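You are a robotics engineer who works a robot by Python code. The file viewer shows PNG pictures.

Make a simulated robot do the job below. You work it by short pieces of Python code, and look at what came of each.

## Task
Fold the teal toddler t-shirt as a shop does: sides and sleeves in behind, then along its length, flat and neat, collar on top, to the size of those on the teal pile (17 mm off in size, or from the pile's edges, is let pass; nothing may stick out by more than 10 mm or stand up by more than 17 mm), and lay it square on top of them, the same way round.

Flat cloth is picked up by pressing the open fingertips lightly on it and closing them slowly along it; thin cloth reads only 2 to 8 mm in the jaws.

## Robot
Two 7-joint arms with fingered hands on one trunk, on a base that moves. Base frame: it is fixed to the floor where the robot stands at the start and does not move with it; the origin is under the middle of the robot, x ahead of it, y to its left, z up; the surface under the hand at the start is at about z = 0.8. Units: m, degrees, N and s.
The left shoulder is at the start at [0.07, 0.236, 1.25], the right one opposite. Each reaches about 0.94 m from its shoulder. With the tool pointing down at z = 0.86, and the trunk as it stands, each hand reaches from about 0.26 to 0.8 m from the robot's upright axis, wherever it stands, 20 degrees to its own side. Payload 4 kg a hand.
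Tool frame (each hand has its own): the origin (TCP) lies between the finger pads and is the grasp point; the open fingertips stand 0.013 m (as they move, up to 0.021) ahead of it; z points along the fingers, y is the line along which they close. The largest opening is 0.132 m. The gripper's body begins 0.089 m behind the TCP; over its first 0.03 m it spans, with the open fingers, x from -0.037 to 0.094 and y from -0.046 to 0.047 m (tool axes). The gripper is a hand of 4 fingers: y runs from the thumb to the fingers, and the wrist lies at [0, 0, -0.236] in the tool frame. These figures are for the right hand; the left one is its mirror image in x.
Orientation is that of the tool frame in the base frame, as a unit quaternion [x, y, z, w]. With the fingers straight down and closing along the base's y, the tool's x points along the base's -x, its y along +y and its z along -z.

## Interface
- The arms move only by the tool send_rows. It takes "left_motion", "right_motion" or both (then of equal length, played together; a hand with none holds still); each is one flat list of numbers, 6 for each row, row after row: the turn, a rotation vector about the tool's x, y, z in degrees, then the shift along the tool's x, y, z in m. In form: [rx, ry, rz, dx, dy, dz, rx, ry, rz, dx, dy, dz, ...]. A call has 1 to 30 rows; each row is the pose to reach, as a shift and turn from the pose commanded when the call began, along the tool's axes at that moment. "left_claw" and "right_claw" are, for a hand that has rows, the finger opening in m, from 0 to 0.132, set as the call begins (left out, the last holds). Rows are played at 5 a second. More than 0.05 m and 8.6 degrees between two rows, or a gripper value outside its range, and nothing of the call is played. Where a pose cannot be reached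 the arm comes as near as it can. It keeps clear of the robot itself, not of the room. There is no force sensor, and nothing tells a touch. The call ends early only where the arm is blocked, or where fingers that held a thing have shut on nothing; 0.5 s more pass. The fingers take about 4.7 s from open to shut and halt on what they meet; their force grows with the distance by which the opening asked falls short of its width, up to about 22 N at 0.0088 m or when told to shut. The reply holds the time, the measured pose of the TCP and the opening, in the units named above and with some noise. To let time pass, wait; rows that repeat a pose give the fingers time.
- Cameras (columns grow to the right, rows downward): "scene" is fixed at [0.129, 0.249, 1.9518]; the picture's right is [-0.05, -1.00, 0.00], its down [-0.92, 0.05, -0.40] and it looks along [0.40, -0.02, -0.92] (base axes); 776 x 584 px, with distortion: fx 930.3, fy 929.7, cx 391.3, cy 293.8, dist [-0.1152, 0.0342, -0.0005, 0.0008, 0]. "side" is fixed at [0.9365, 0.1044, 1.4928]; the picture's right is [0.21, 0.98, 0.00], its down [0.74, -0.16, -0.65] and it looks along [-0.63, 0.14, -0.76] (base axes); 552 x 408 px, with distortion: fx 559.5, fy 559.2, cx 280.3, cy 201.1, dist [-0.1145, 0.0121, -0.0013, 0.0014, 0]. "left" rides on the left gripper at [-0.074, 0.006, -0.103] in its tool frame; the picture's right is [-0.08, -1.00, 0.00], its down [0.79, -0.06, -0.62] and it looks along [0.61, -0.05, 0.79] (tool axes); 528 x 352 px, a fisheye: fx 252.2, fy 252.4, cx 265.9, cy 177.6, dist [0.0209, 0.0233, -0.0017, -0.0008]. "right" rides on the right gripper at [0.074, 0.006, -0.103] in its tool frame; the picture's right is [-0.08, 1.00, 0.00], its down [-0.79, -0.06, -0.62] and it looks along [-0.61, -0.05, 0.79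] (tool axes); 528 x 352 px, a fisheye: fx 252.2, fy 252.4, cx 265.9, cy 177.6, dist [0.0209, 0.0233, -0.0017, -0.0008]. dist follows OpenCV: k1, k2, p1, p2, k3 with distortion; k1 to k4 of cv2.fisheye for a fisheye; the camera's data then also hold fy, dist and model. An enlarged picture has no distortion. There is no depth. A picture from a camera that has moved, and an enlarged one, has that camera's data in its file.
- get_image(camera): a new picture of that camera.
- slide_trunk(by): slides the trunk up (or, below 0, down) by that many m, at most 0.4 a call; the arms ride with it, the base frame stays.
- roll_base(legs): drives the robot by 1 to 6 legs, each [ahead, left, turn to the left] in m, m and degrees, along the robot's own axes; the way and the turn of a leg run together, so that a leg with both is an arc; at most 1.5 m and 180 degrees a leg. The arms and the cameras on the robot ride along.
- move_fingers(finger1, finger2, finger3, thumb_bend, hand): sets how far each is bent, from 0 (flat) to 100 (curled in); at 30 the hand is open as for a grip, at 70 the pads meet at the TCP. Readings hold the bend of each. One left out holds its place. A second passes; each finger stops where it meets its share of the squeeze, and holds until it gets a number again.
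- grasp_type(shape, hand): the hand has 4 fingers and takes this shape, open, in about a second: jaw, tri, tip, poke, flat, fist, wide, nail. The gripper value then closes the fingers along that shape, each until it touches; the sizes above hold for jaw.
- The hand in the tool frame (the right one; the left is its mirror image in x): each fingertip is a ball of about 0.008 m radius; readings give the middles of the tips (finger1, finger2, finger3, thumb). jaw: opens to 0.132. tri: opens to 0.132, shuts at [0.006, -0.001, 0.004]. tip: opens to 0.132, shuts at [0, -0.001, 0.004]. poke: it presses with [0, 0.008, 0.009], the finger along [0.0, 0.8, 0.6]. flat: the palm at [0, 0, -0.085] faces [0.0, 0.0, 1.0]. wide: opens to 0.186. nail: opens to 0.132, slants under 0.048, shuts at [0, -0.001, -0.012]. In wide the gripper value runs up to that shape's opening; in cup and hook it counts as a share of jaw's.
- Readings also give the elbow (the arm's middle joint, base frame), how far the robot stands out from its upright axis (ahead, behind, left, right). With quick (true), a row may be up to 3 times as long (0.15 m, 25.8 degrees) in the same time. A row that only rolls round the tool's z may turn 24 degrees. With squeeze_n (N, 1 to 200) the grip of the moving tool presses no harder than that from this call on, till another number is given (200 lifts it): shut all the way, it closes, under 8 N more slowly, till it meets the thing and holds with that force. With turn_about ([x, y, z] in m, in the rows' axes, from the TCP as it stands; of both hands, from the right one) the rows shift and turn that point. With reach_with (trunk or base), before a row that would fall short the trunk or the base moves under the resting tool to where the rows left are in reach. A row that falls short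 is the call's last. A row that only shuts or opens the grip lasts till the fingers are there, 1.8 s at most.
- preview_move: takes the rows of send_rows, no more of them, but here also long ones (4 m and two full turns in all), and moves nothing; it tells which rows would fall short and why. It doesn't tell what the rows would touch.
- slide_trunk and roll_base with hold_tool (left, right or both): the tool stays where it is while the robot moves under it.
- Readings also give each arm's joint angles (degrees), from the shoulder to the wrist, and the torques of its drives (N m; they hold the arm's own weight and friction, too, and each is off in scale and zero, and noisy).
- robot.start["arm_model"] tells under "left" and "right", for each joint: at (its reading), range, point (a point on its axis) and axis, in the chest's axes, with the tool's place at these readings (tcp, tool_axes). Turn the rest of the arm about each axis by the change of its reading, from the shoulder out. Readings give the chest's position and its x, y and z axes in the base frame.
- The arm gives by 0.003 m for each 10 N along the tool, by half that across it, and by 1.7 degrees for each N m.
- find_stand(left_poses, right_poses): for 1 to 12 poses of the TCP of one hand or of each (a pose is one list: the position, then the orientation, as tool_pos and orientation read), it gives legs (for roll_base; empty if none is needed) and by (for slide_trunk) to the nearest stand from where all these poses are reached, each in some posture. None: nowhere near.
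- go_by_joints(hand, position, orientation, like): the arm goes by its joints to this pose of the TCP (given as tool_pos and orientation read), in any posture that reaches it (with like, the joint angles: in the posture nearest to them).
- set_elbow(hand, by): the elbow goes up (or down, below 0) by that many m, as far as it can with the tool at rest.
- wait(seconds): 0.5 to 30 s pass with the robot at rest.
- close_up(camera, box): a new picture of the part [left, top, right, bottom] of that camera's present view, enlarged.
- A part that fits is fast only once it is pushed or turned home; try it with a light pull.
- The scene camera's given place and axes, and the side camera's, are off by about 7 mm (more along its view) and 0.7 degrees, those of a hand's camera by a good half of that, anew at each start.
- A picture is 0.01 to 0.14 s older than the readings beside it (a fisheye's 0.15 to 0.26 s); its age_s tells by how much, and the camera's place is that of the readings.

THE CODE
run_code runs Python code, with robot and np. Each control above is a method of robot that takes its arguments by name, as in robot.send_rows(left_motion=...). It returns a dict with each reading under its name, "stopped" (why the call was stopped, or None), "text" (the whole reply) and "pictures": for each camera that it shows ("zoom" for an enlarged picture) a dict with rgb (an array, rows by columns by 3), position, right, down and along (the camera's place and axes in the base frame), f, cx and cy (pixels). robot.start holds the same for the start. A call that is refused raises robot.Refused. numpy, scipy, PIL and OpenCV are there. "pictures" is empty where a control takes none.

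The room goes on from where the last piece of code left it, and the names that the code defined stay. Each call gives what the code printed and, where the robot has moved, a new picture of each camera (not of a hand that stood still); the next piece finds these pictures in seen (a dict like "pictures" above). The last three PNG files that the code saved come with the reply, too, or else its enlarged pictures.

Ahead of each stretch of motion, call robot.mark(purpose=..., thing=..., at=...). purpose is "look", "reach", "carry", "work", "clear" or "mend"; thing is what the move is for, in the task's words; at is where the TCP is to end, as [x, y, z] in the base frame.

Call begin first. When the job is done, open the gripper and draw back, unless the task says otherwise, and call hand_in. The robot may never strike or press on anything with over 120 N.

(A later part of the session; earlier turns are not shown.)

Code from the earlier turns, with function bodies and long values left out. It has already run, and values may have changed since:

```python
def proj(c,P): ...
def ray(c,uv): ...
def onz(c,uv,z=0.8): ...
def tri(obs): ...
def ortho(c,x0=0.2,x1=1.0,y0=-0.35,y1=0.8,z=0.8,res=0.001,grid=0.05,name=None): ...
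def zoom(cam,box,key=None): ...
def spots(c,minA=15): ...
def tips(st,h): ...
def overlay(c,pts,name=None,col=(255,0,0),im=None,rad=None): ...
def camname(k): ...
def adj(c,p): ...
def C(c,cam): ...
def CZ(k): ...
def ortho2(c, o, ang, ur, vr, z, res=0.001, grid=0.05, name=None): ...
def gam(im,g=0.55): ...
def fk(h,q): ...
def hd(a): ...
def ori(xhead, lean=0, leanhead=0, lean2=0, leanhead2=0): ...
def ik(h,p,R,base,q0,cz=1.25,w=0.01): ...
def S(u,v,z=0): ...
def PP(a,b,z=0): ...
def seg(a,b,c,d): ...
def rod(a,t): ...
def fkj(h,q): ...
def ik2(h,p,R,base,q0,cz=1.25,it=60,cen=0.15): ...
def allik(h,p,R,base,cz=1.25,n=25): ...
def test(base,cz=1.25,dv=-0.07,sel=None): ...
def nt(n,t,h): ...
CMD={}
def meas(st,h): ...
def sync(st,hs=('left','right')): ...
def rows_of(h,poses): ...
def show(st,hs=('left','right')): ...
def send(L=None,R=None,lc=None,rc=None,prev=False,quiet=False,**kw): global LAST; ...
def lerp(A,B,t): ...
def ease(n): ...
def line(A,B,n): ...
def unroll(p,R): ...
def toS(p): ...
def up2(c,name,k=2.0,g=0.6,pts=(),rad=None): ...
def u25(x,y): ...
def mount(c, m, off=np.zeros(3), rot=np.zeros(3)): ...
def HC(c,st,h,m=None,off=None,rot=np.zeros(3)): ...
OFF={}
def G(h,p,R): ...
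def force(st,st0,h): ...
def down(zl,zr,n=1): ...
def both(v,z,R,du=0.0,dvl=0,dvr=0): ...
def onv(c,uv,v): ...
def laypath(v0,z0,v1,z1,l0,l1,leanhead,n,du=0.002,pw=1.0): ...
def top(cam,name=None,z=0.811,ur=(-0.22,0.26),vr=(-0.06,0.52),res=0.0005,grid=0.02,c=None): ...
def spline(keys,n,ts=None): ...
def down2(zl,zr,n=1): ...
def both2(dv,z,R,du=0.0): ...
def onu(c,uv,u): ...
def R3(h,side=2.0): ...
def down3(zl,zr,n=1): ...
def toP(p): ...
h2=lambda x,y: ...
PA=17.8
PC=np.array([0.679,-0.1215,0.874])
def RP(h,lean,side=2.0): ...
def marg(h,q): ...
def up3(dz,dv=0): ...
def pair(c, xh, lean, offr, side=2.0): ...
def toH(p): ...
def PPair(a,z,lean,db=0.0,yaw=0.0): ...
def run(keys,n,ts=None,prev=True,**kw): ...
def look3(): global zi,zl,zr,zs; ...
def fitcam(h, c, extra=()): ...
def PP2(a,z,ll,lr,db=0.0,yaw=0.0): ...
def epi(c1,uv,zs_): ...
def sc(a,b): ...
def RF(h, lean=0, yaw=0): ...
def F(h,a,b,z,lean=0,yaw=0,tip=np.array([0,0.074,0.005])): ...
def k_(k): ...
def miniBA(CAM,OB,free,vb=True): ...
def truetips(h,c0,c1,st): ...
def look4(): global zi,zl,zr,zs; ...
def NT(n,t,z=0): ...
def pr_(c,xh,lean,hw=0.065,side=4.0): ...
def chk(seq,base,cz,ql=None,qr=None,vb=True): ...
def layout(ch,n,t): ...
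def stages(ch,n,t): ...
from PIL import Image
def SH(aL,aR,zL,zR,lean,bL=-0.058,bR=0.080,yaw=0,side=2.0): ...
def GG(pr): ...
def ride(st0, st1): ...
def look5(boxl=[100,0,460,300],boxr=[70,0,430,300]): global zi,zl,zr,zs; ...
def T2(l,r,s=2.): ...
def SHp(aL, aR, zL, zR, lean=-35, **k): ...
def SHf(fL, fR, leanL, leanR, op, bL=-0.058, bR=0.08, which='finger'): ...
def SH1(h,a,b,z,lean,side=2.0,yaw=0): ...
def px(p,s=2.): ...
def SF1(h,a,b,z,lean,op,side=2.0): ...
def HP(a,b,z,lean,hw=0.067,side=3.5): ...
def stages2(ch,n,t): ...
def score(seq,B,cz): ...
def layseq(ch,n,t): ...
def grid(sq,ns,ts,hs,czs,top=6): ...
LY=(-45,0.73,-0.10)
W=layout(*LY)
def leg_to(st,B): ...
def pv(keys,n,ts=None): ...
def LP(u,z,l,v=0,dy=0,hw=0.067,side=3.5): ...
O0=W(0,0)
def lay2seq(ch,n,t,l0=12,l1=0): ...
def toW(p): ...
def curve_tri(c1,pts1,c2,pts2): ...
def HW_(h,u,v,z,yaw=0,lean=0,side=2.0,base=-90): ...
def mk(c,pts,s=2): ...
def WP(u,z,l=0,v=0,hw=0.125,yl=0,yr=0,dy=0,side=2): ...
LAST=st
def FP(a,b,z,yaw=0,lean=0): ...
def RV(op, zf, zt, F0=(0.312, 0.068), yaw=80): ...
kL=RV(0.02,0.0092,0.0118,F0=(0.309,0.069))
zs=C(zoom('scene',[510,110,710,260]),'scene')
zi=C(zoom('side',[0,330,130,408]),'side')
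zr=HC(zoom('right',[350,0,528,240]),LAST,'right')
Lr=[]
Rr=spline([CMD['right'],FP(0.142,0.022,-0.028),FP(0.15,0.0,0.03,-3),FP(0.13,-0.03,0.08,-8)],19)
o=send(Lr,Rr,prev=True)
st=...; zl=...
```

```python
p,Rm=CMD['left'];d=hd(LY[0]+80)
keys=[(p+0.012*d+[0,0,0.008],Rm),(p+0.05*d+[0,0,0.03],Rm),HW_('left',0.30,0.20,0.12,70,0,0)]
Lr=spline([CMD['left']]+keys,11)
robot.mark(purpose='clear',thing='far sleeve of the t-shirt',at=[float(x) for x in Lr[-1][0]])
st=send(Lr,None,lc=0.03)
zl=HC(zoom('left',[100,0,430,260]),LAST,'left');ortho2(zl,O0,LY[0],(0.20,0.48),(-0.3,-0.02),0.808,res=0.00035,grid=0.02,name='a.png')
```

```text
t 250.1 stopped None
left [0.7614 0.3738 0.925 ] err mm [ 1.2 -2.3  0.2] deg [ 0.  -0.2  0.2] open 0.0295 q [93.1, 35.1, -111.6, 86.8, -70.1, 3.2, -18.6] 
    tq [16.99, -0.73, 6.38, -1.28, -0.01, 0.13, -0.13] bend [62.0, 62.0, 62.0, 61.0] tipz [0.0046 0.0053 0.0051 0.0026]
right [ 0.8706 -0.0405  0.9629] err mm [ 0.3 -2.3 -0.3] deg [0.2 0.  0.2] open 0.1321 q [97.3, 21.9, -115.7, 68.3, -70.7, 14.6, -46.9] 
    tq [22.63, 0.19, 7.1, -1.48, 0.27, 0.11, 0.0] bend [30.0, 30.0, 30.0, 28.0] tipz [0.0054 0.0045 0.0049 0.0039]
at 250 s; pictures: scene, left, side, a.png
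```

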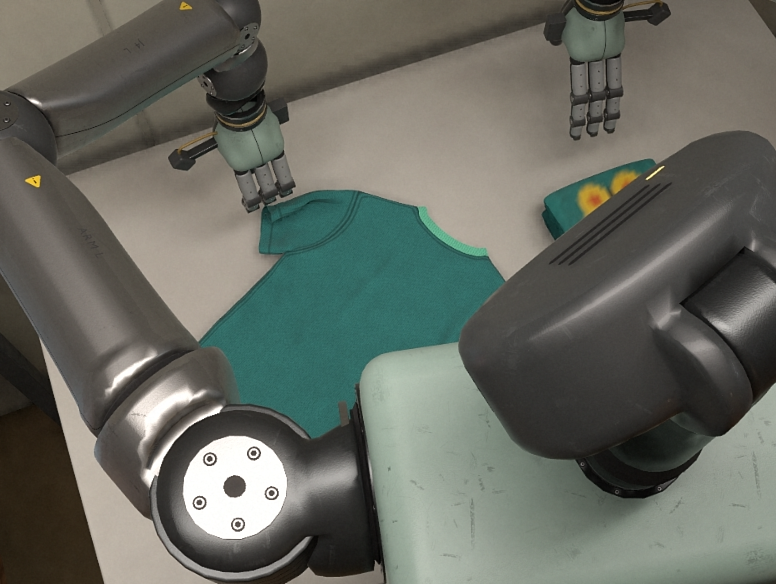

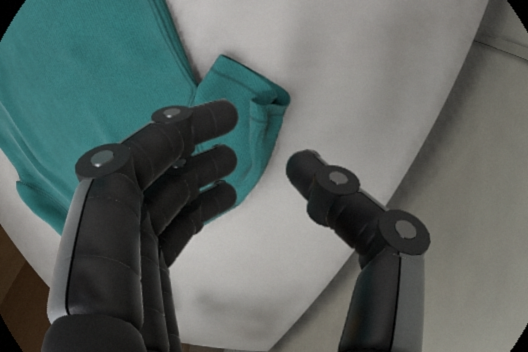

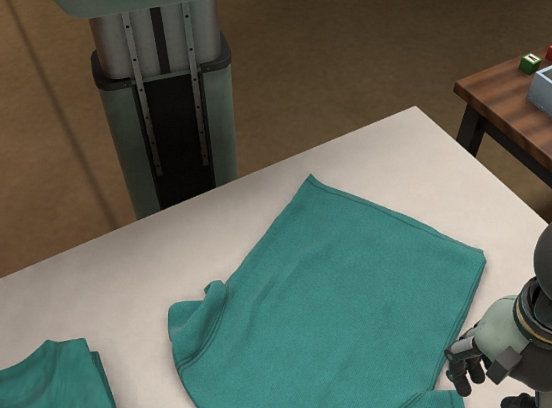

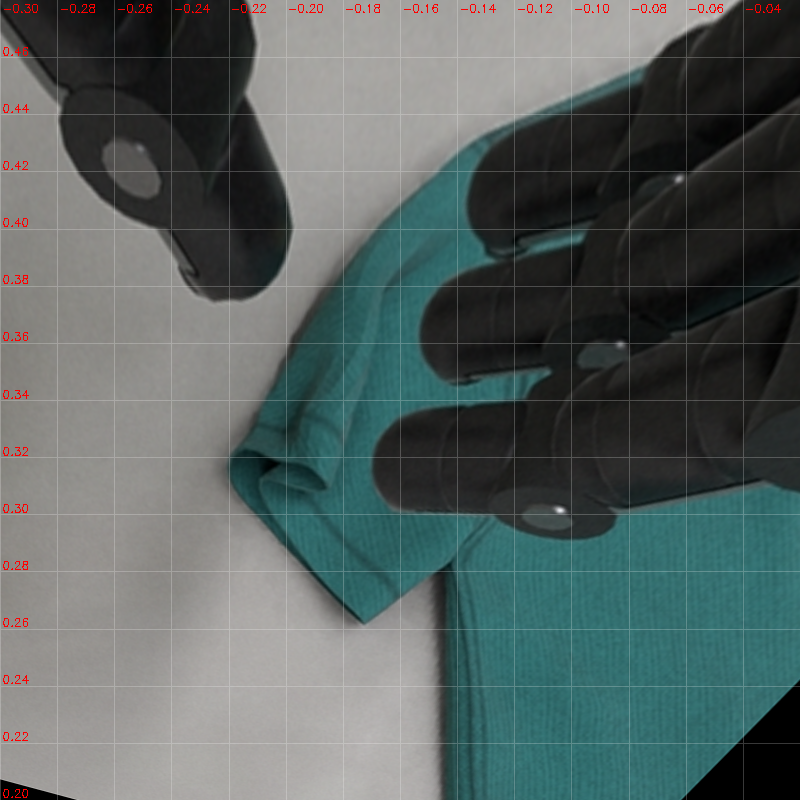

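```python
zs=C(zoom('scene',[180,160,520,440]),'scene');zi=C(zoom('side',[150,150,500,408]),'side')
ur=(-0.03,0.50);vr=(-0.26,0.24)
A=ortho2(zs,O0,LY[0],ur,vr,0.808,res=0.0006,grid=0.05);B_=ortho2(zi,O0,LY[0],ur,vr,0.808,res=0.0006,grid=0.05)
Image.fromarray(gam(np.hstack([A,B_]))).save('a.png')
z1=C(zoom('scene',[240,180,340,270]),'scene');Image.fromarray(gam(z1['rgb'])).save('b.png')
z2=HC(zoom('left',[210,50,310,150]),LAST,'left');Image.fromarray(gam(z2['rgb'])).save('c.png')
def mask(c,ur,vr,z=0.808,res=0.001):
    im=ortho2(c,O0,LY[0],ur,vr,z,res=res,grid=0).astype(int);return (im[...,1]-im[...,0]>18)
def rows_w(c,us,z=0.808):
    m=mask(c,(-0.05,0.55),(-0.3,0.3),z)
    for u in us:
        r=m[int(round((0.55-u)/0.001))];i=np.where(r)[0]
        print('u %.2f'%u,(round(0.3-i[0]*0.001,3),round(0.3-i[-1]*0.001,3)) if len(i) else None,end='; ')
    print()
rows_w(zi,[0.04,0.05,0.08,0.12,0.16,0.2,0.24,0.27]);rows_w(zs,[0.16,0.2,0.24,0.26])
```

```text
u 0.04 (np.float64(0.128), np.float64(-0.18)); u 0.05 (np.float64(0.134), np.float64(-0.18)); u 0.08 (np.float64(0.136), np.float64(-0.178)); u 0.12 (np.float64(0.14), np.float64(-0.175)); u 0.16 (np.float64(0.142), np.float64(-0.175)); u 0.20 (np.float64(0.141), np.float64(-0.173)); u 0.24 (np.float64(0.143), np.float64(-0.172)); u 0.27 (np.float64(0.185), np.float64(-0.171)); 
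u 0.16 (np.float64(0.145), np.float64(-0.072)); u 0.20 (np.float64(0.145), np.float64(-0.107)); u 0.24 (np.float64(0.146), np.float64(-0.068)); u 0.26 (np.float64(0.147), np.float64(-0.072));
at 250 s; pictures: a.png, b.png, c.png
```

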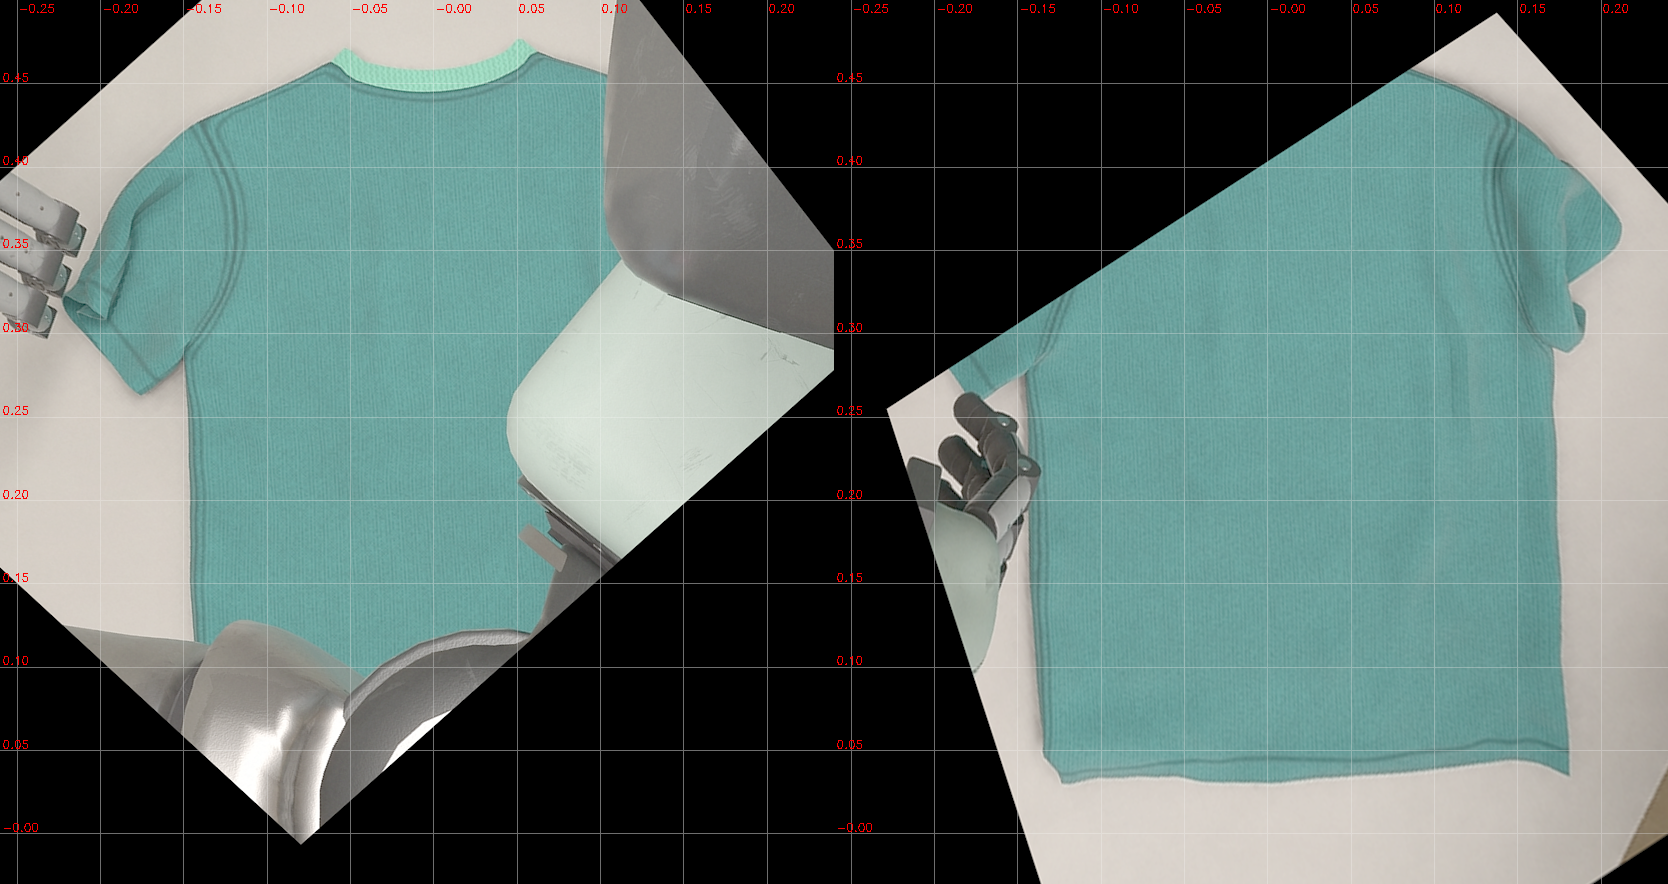

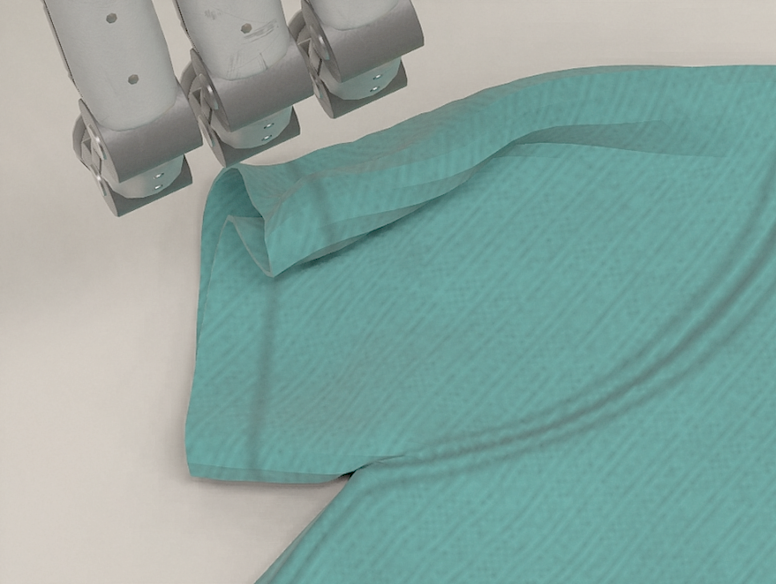

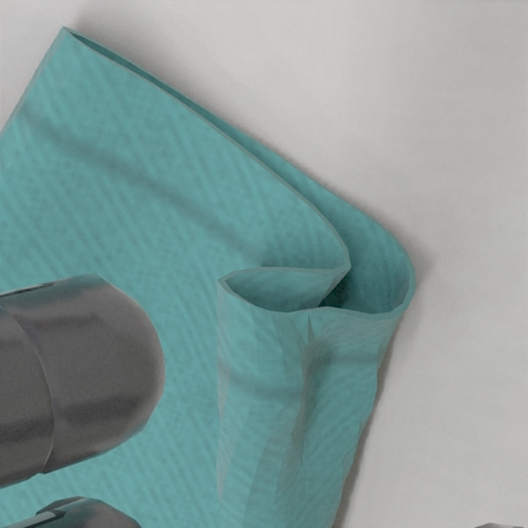

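```python
VH=-42.2;VO=W(0.034,-0.0225)
def V(u,v,z=0): return VO+u*hd(VH)+v*hd(VH+90)+[0,0,z]
def toV(p): d=np.array(p)-VO;return np.array([d@hd(VH),d@hd(VH+90),d[2]])
for nm,a,b in[('tip',(271,275),(220,280)),('kink',(228,217),(349,268)),('loop',(222,172),(412,285)),('outer ply kink',(266,218),(300,312)),('lower corner',(190,477),(66,27))]:
    o=tri([(z1,a),(z2,b)]);print(nm,np.round(toV(o[0]),4),o[1])
for nm,p in[('far hem',W(0.032,0.125)),('far hem2',W(0.05,0.134)),('near hem',W(0.036,-0.181)),('far armh',W(0.428,0.141)),('near armh',W(0.43,-0.146)),('far armpit',W(0.286,0.149)),('near armpit',W(0.292,-0.171)),('near tuck',W(0.363,-0.212)),('collar f',W(0.471,0.053)),('collar n',W(0.477,-0.052))]: print(nm,np.round(toV(p),3))
def HV(h,u,v,z,lean=0,yaw=0,tilt=0):
    # tool x along the shirt's axis; lean>0: wrist toward the far side (the thumb's side); tilt: wrist toward the collar
    xh=VH+yaw;return G(h,V(u,v,z),ori(xh,lean,xh+90,tilt,xh))
far=[('',(HV('left',0.022,v1,z1,l1),HV('right',u2,v2,z2,l2,y2))) for v1,z1,l1,u2,v2,z2,l2,y2 in[(0.15,.011,0,0.305,0.21,.03,-20,-20),(0.12,.05,-10,0.32,0.19,.11,-10,-15),(0.07,.06,-20,0.32,0.07,.15,-10,0),(0.02,.025,-35,0.32,-0.055,.03,-30,15)]]
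print(grid(far,[0.18,0.21,0.24,0.26],[-0.1,-0.05,0,0.05,0.1],[26,33,40,47,54],[1.33])[:10])
```

```text
tip [0.2789 0.1972 0.0222] [array([-0.2,  0.6]), array([0.3, 0.9])]
kink [0.2871 0.2182 0.0125] [array([-0. ,  0.3]), array([0.1, 0.5])]
loop [0.2953 0.2282 0.0092] [array([-1.,  2.]), array([0.8, 2.7])]
outer ply kink [0.2894 0.2083 0.02  ] [array([-0.2,  0.6]), array([0.3, 0.8])]
lower corner [0.2369 0.185  0.0069] [array([-0.3,  0.3]), array([0.1, 1. ])]
far hem [0.005 0.147 0.   ]
far hem2 [0.024 0.156 0.   ]
near hem [-0.006 -0.158  0.   ]
far armh [0.402 0.144 0.   ]
near armh [ 0.389 -0.143  0.   ]
far armpit [0.26  0.159 0.   ]
near armpit [ 0.25  -0.161  0.   ]
near tuck [ 0.319 -0.205  0.   ]
collar f [0.44  0.054 0.   ]
collar n [ 0.441 -0.051  0.   ]
[(20, 0.258, 0.21, -0.1, 40, 1.33), (19, 0.258, 0.18, -0.05, 40, 1.33), (18, 0.258, 0.18, -0.1, 47, 1.33), (17, 0.258, 0.24, -0.1, 40, 1.33), (16, 0.258, 0.21, -0.05, 40, 1.33), (16, 0.258, 0.21, -0.1, 47, 1.33), (16, 0.258, 0.18, -0.05, 47, 1.33), (15, 0.258, 0.26, -0.05, 33, 1.33), (15, 0.258, 0.26, -0.1, 40, 1.33), (14, 0.258, 0.24, -0.05, 26, 1.33)]
at 250 s; pictures: none, as the robot has not moved
```

```python
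X3=nt(0.215,-0.075,40);lg=leg_to(LAST,X3);print(lg)
kl=HV('left',0.020,0.150,0.05,0);kr=HV('right',0.298,0.208,0.06,-10,-18)
robot.mark(purpose='reach',thing='far side and sleeve of the t-shirt',at=[float(x) for x in kl[0]])
st=robot.roll_base(legs=[lg]);LAST=st;print(st['stopped'],st['robot x, y, heading']);sync(st)
print([np.round(toV(CMD[h][0]),3) for h in CMD])
t=pv([(kl,kr)],16)[0];print(t)
if 'every row' in t:
    st=run([(kl,kr)],16,prev=False,lc=0.034,rc=0.04)
    zl=HC(zoom('left',[170,40,370,240]),LAST,'left');zr=HC(zoom('right',[160,40,360,240]),LAST,'right')
    Image.fromarray(mk(zl,[V(0.005,0.147,0.004),V(0.024,0.156,0.004),V(0.02,0.15,0.004)])).save('a.png');Image.fromarray(mk(zr,[V(0.2789,0.1972,0.0222),V(0.2953,0.2282,0.0092),V(0.2894,0.2083,0.02)])).save('b.png')
```

```text
[-0.023961337561981384, -0.092459875004773, 34.19999999999999]
None [0.2271, -0.0051, 40.2]
[array([-0.013,  0.167,  0.121]), array([0.416, 0.176, 0.158])]
every row is in reach
t 256.0 stopped None
left [0.5301 0.5044 0.8549] err mm [-0.3 -0.1  0.1] deg [-0.1 -0.1  0.3] open 0.0344 q [86.3, 29.8, -114.2, 83.6, -63.6, -0.5, -27.4] 
    tq [17.53, 0.61, 6.14, -0.47, 0.0, 0.02, -0.07] bend [60.0, 60.0, 60.0, 60.0] tipz [0.005  0.0055 0.0047 0.0046]
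right [0.7802 0.3634 0.8682] err mm [-0.6 -0.2  0. ] deg [-0.1 -0.4  0. ] open 0.0406 q [84.9, 6.4, -113.3, 58.3, -62.5, -1.6, -25.2] 
    tq [23.39, 1.18, 6.63, -0.29, 0.46, -0.1, 0.0] bend [58.0, 58.0, 58.0, 57.0] tipz [0.0045 0.0048 0.005  0.0032]
at 256 s; pictures: scene, right, left, side, a.png, b.png
```

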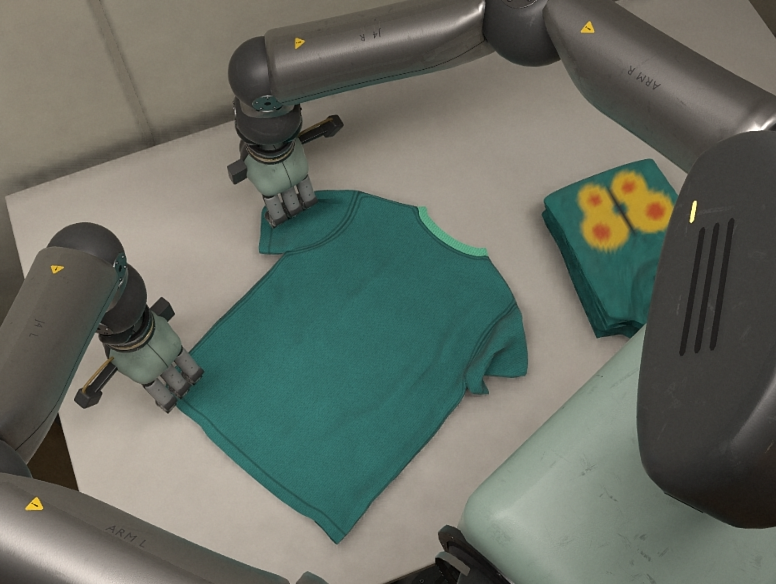

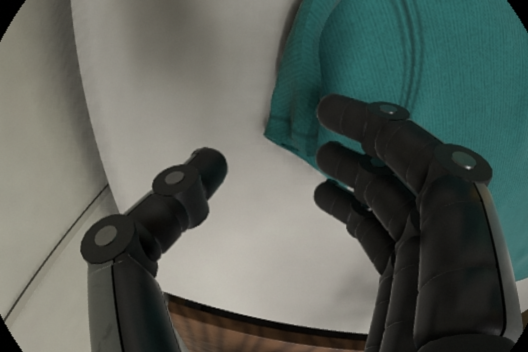

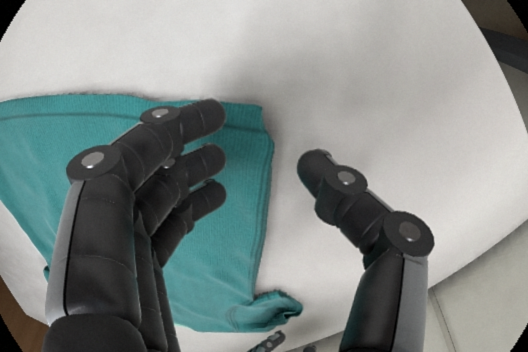

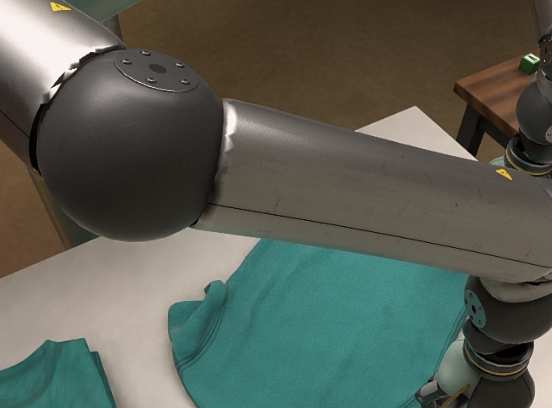

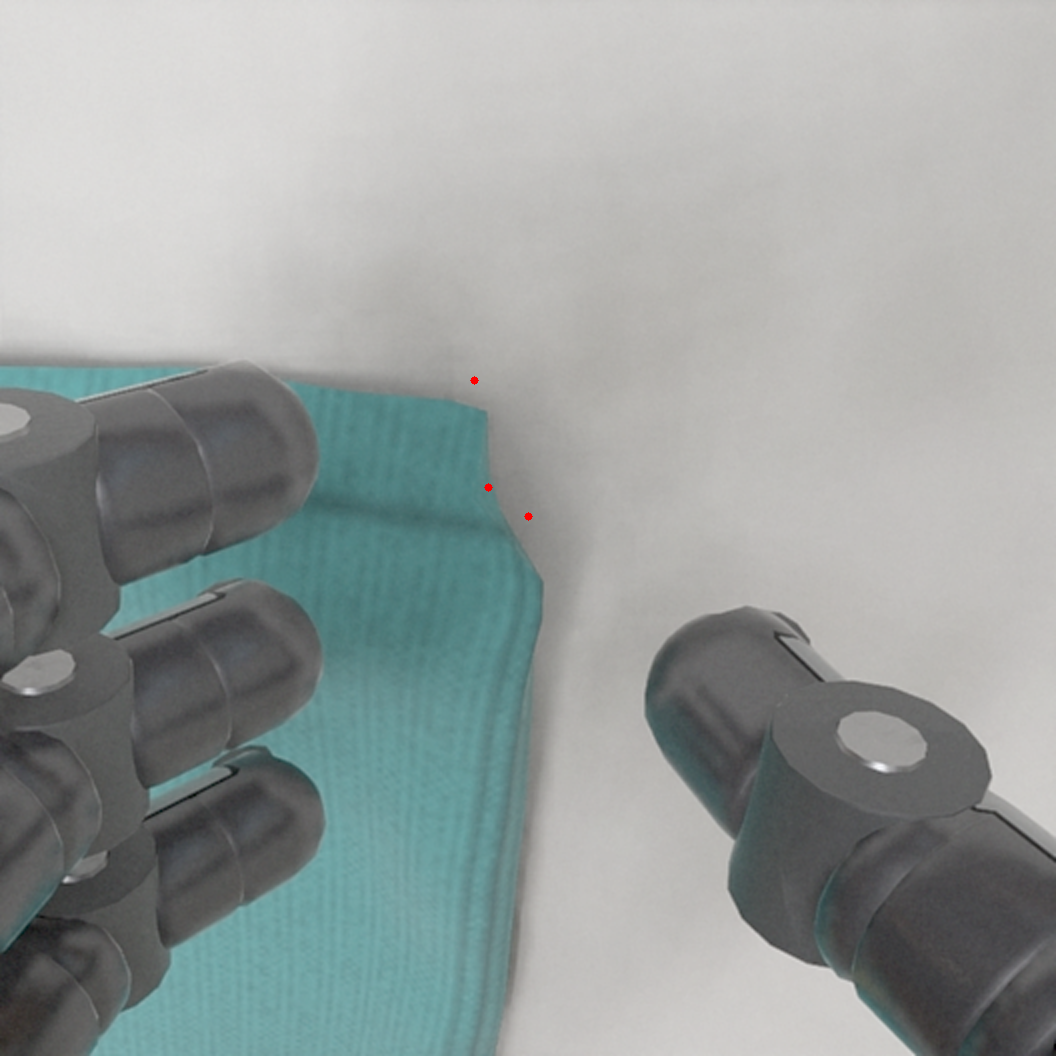

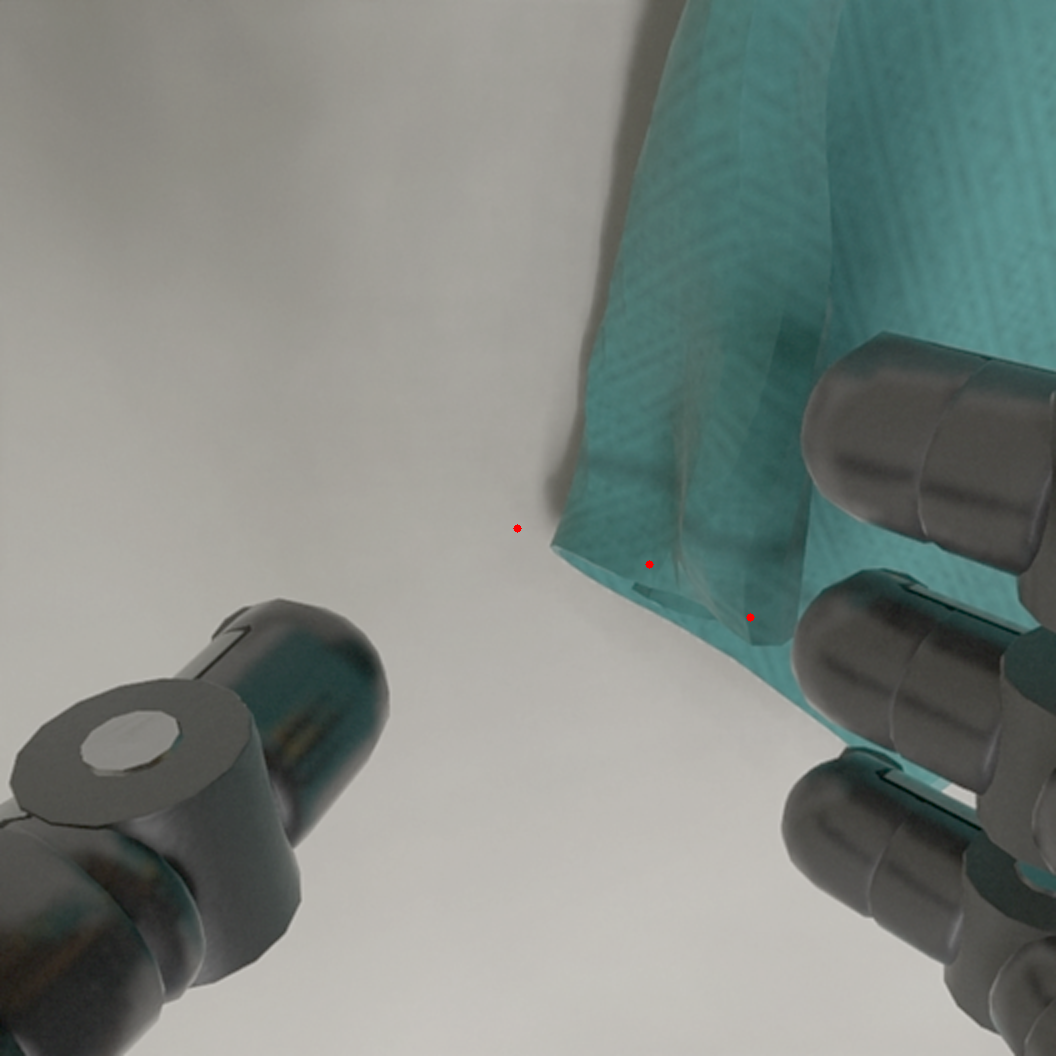

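```python
zs0=C(zoom('scene',[150,170,550,550]),'scene')
ortho2(zs0,VO,VH,(-0.05,0.48),(-0.25,0.25),0.808,res=0.0005,grid=0.05,name='c.png')
kl=HV('left',0.026,0.149,0.0115,1.3);kr=HV('right',0.293,0.203,0.0335,-18,-18)
robot.mark(purpose='reach',thing='far side and sleeve of the t-shirt',at=[float(x) for x in kl[0]])
st=run([(kl,kr)],6,prev=False)
print(np.round([toV(p+OFF['right']) for p in tips(st,'right')],4))
zr=HC(zoom('right',[180,70,360,250]),LAST,'right');Image.fromarray(gam(zr['rgb'])).resize((800,800),Image.LANCZOS).save('b.png')
```

```text
t 258.2 stopped None
left [0.5338 0.4992 0.8171] err mm [-0.4 -0.5  0.8] deg [ 0.  -0.1 -0.3] open 0.0335 q [82.2, 26.6, -115.1, 77.5, -61.0, 0.0, -30.0] 
    tq [15.95, 0.03, 5.21, -0.64, 0.33, 0.17, -0.09] bend [60.0, 60.0, 60.0, 60.0] tipz [0.005  0.0055 0.0047 0.0046]
right [0.7737 0.363  0.8422] err mm [ 0.  -0.3  0.5] deg [-0.1 -0.  -0.1] open 0.0406 q [82.5, 8.5, -114.9, 66.2, -56.9, -13.8, -20.3] 
    tq [21.84, 0.08, 6.84, -0.11, 0.57, -0.15, -0.05] bend [58.0, 58.0, 58.0, 57.0] tipz [0.0045 0.0048 0.005  0.0032]
[[0.3064 0.1712 0.0209]
 [0.2852 0.179  0.0208]
 [0.2636 0.1857 0.0204]
 [0.3022 0.2302 0.04  ]]
at 258 s; pictures: scene, right, left, side, c.png, b.png
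```

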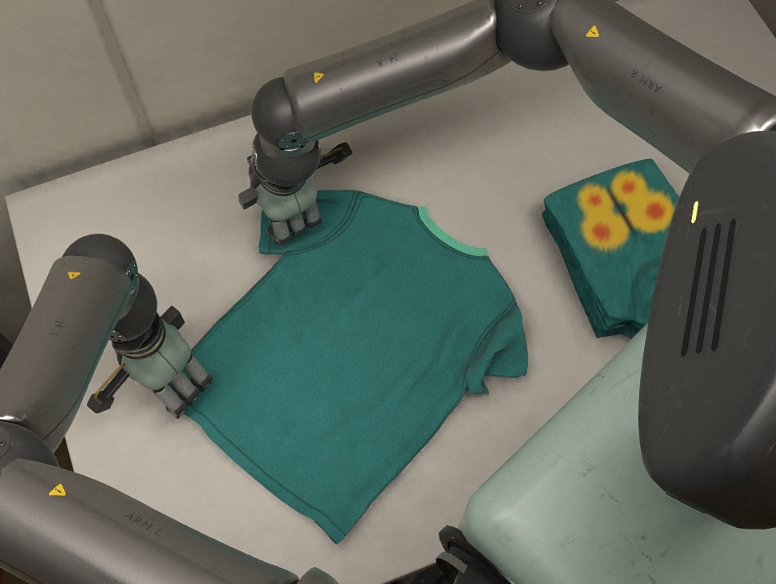

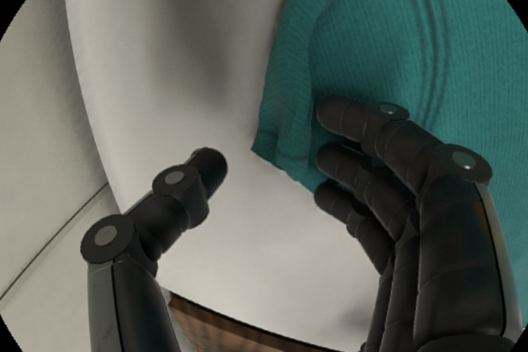

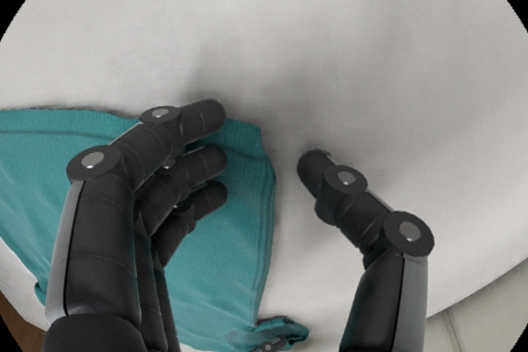

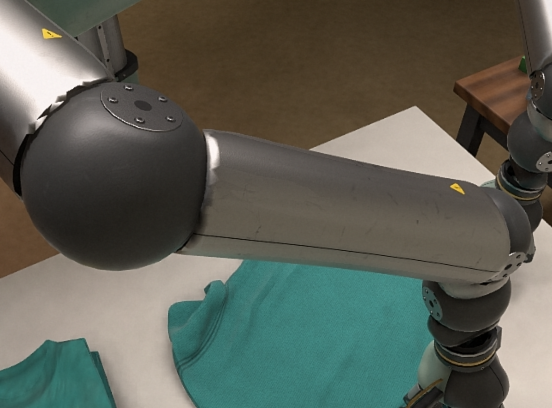

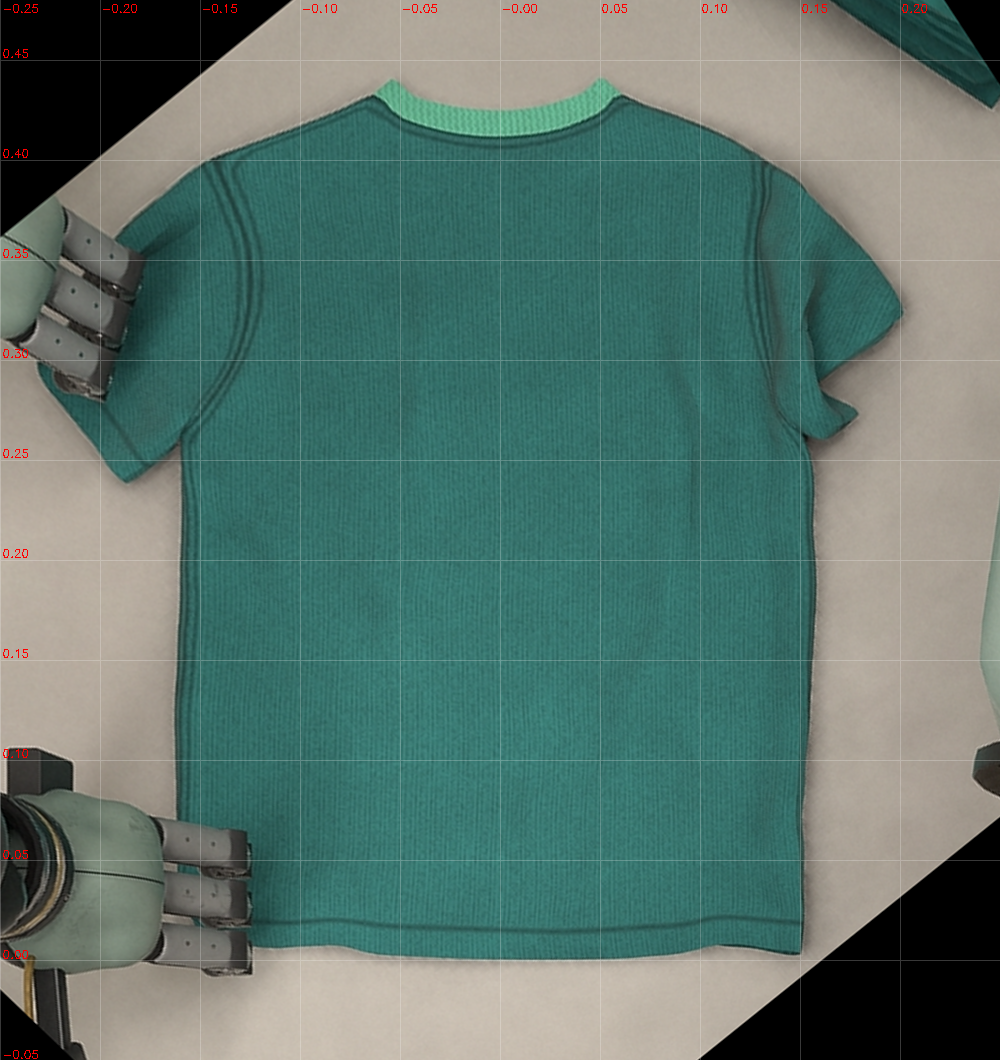

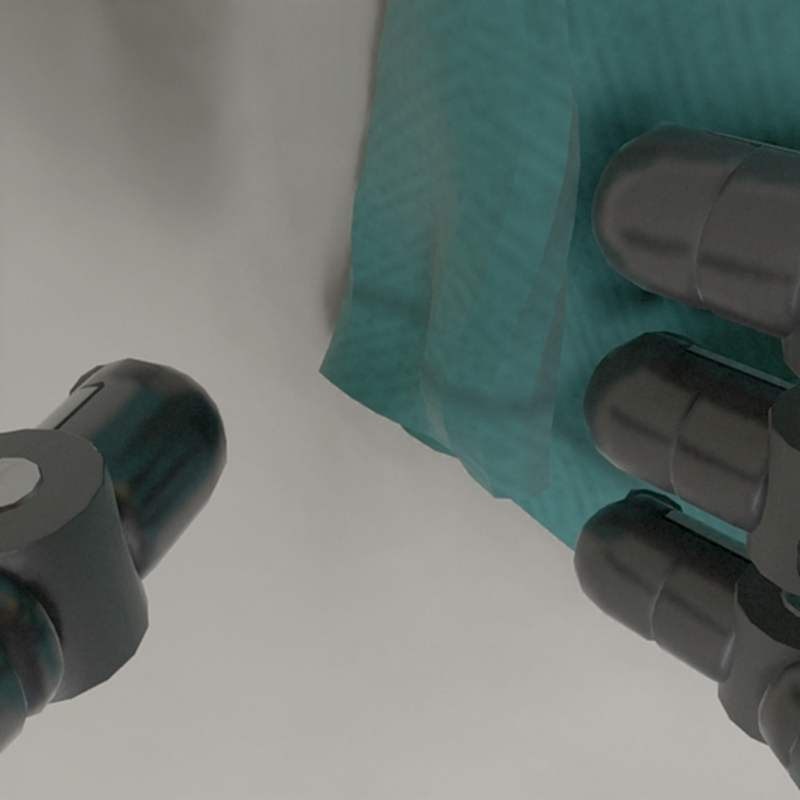

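```python
def HVp(h,u,v,z,lean=0,yaw=0,tilt=0,t=(0,0,0.005)):
    xh=VH+yaw;R=ori(xh,lean,xh+90,tilt,xh);return G(h,V(u,v,z)-R.apply(t),R)
r1=HVp('right',0.2855,0.180,0.0165,-10,-18,t=(0,0.0283,0.005));r2=HVp('right',0.298,0.219,0.0215,-10,-18)
l2=HV('left',0.026,0.144,0.012,1.3)
st=send([CMD['left']]*2,line(CMD['right'],r1,2),quiet=True)
Lr=[lerp(CMD['left'],l2,t) for t in(.2,.4,.6,.8,1,1,1,1,1)];Rr=[lerp(r1,r2,t) for t in(.17,.33,.5,.67,.83,1,1,1,1)]
st=send(Lr,Rr,lc=0.0,rc=0.0)
zl=HC(zoom('left',[170,60,370,260]),LAST,'left');zr=HC(zoom('right',[160,60,360,260]),LAST,'right')
Image.fromarray(np.hstack([gam(zl['rgb']),gam(zr['rgb'])])).resize((1584,792),Image.LANCZOS).save('a.png')
```

```text
t 261.2 stopped None
left [0.5315 0.4962 0.8185] err mm [0.7 0.2 1.7] deg [ 0.1 -0.2 -0.1] open 0.0 q [82.3, 27.2, -115.0, 78.8, -61.1, -0.6, -29.4] 
    tq [14.96, -0.19, 4.65, -0.48, -0.16, 0.08, -0.06] bend [75.0, 68.0, 74.0, 70.0] tipz [0.0028 0.0064 0.0036 0.0042]
right [0.7877 0.3723 0.8344] err mm [ 0.3  1.  -0.2] deg [-0.  -0.2 -0.1] open 0.0 q [80.8, 2.4, -115.1, 48.4, -59.4, 0.3, -29.3] 
    tq [23.46, 0.57, 5.81, -0.47, 0.44, -0.21, 0.03] bend [71.0, 71.0, 72.0, 70.0] tipz [0.0053 0.0069 0.0058 0.0053]
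at 262 s; pictures: scene, right, left, side, a.png
```

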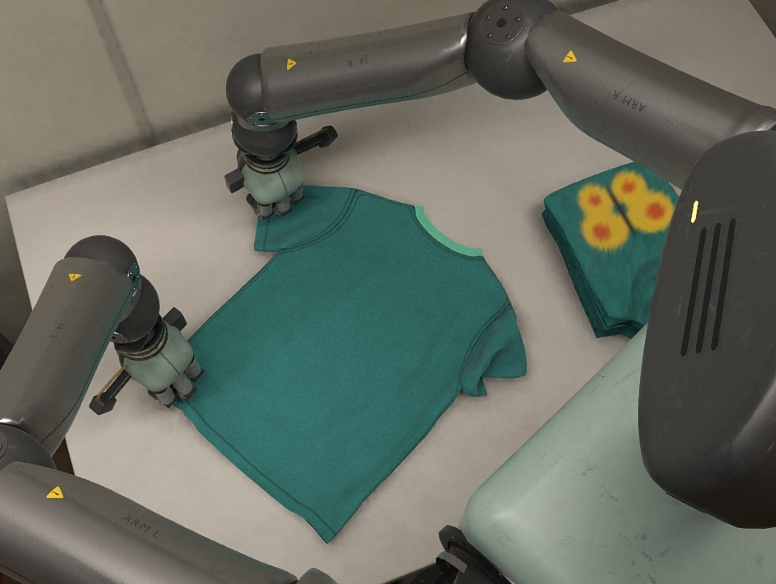

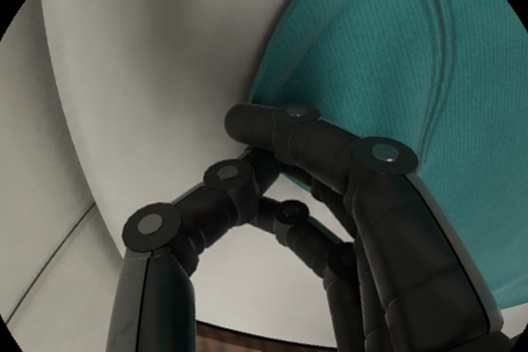

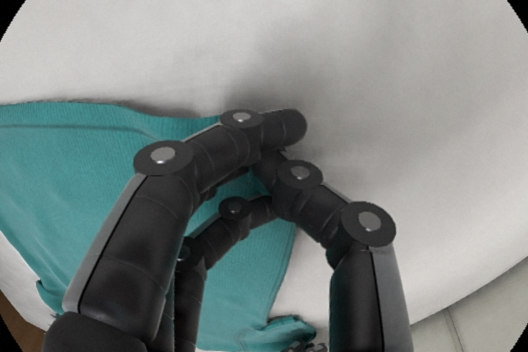

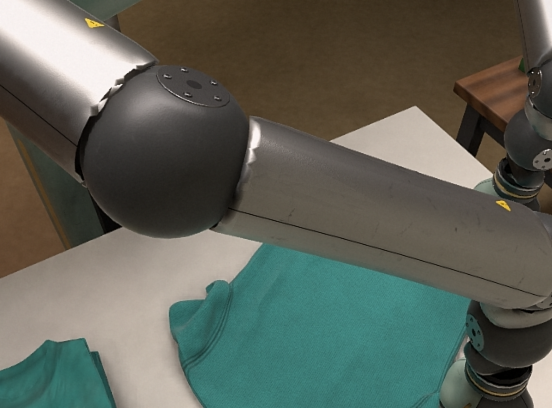

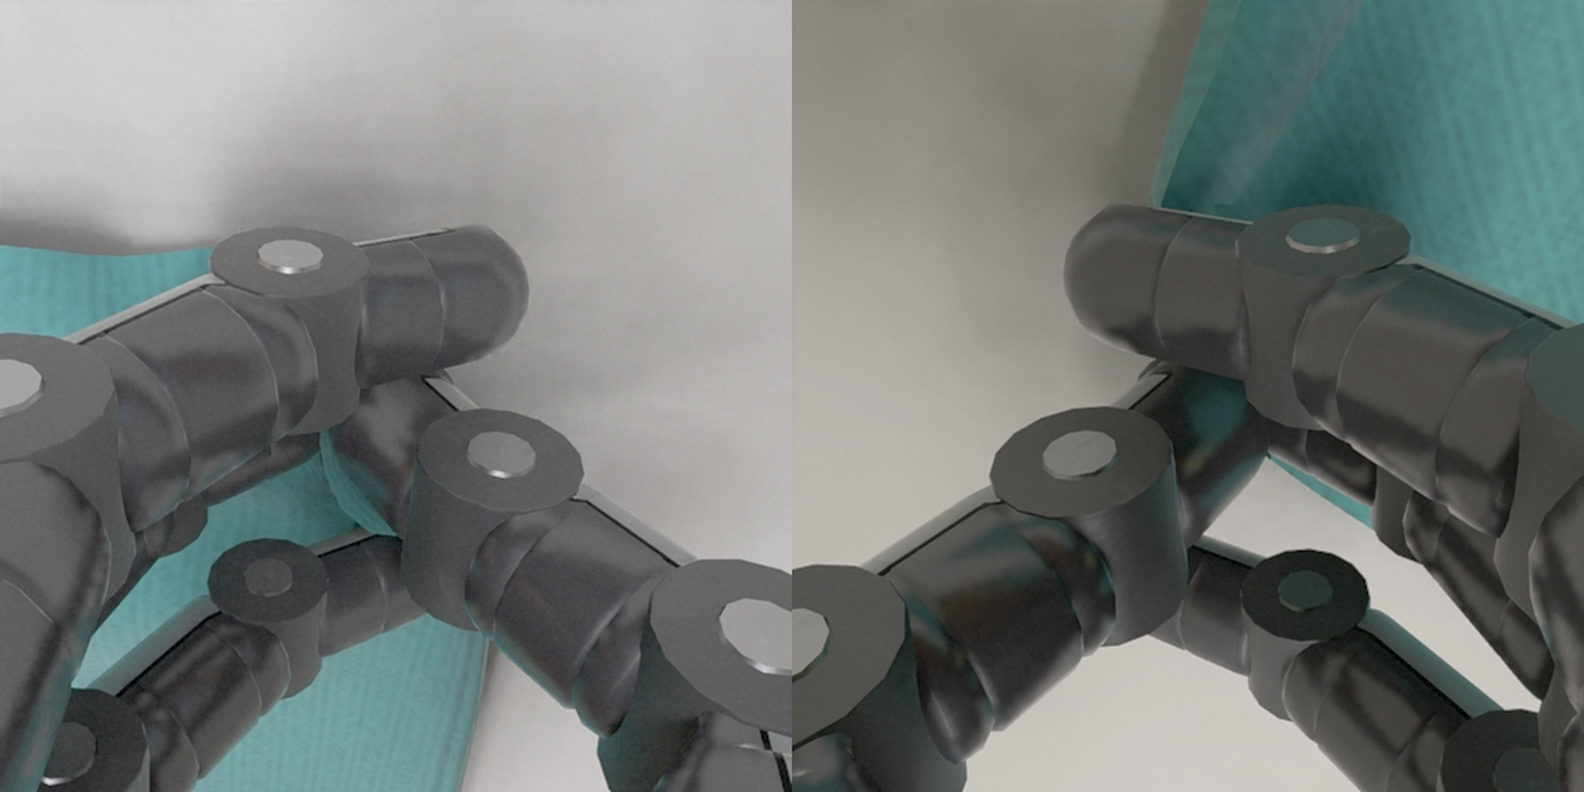

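```python
k1=HV('right',0.303,0.235,0.040,-3,-25);k2=HV('right',0.303,0.238,0.055,1.3,-32)
robot.mark(purpose='mend',thing='far sleeve of the t-shirt',at=[float(x) for x in k2[0]])
st=send(None,spline([CMD['right'],k1,k2],7),rc=0.034)
zr=HC(zoom('right',[160,30,380,250]),LAST,'right');Image.fromarray(gam(zr['rgb'])).resize((800,800),Image.LANCZOS).save('b.png')
ortho2(zr,VO,VH,(0.22,0.42),(-0.30,-0.10),0.810,res=0.00025,grid=0.02,name='a.png')
zs=C(zoom('scene',[150,170,550,550]),'scene');ortho2(zs,VO,VH,(-0.05,0.48),(-0.27,0.23),0.808,res=0.0005,grid=0.05,name='c.png')
```

```text
t 266.3 stopped None
left [0.5317 0.4963 0.8188] err mm [0.9 0.3 2. ] deg [ 0.1 -0.2 -0.3] open 0.0 q [82.3, 27.1, -115.0, 78.8, -61.1, -0.6, -29.4] 
    tq [14.72, 0.49, 4.7, -0.19, -0.1, 0.16, -0.06] bend [77.0, 67.0, 77.0, 70.0] tipz [0.     0.0066 0.0017 0.0039]
right [0.8054 0.3843 0.8625] err mm [ 0.8  1.8 -0.7] deg [-0.1  0.1  0. ] open 0.0335 q [58.8, -7.2, -10.1, 24.2, -43.9, -81.8, -101.1] 
    tq [22.9, -0.74, 1.71, 9.42, 0.26, -0.06, 0.05] bend [60.0, 60.0, 60.0, 60.0] tipz [0.006  0.005  0.0059 0.0032]
at 266 s; pictures: scene, right, side, b.png, a.png, c.png
```

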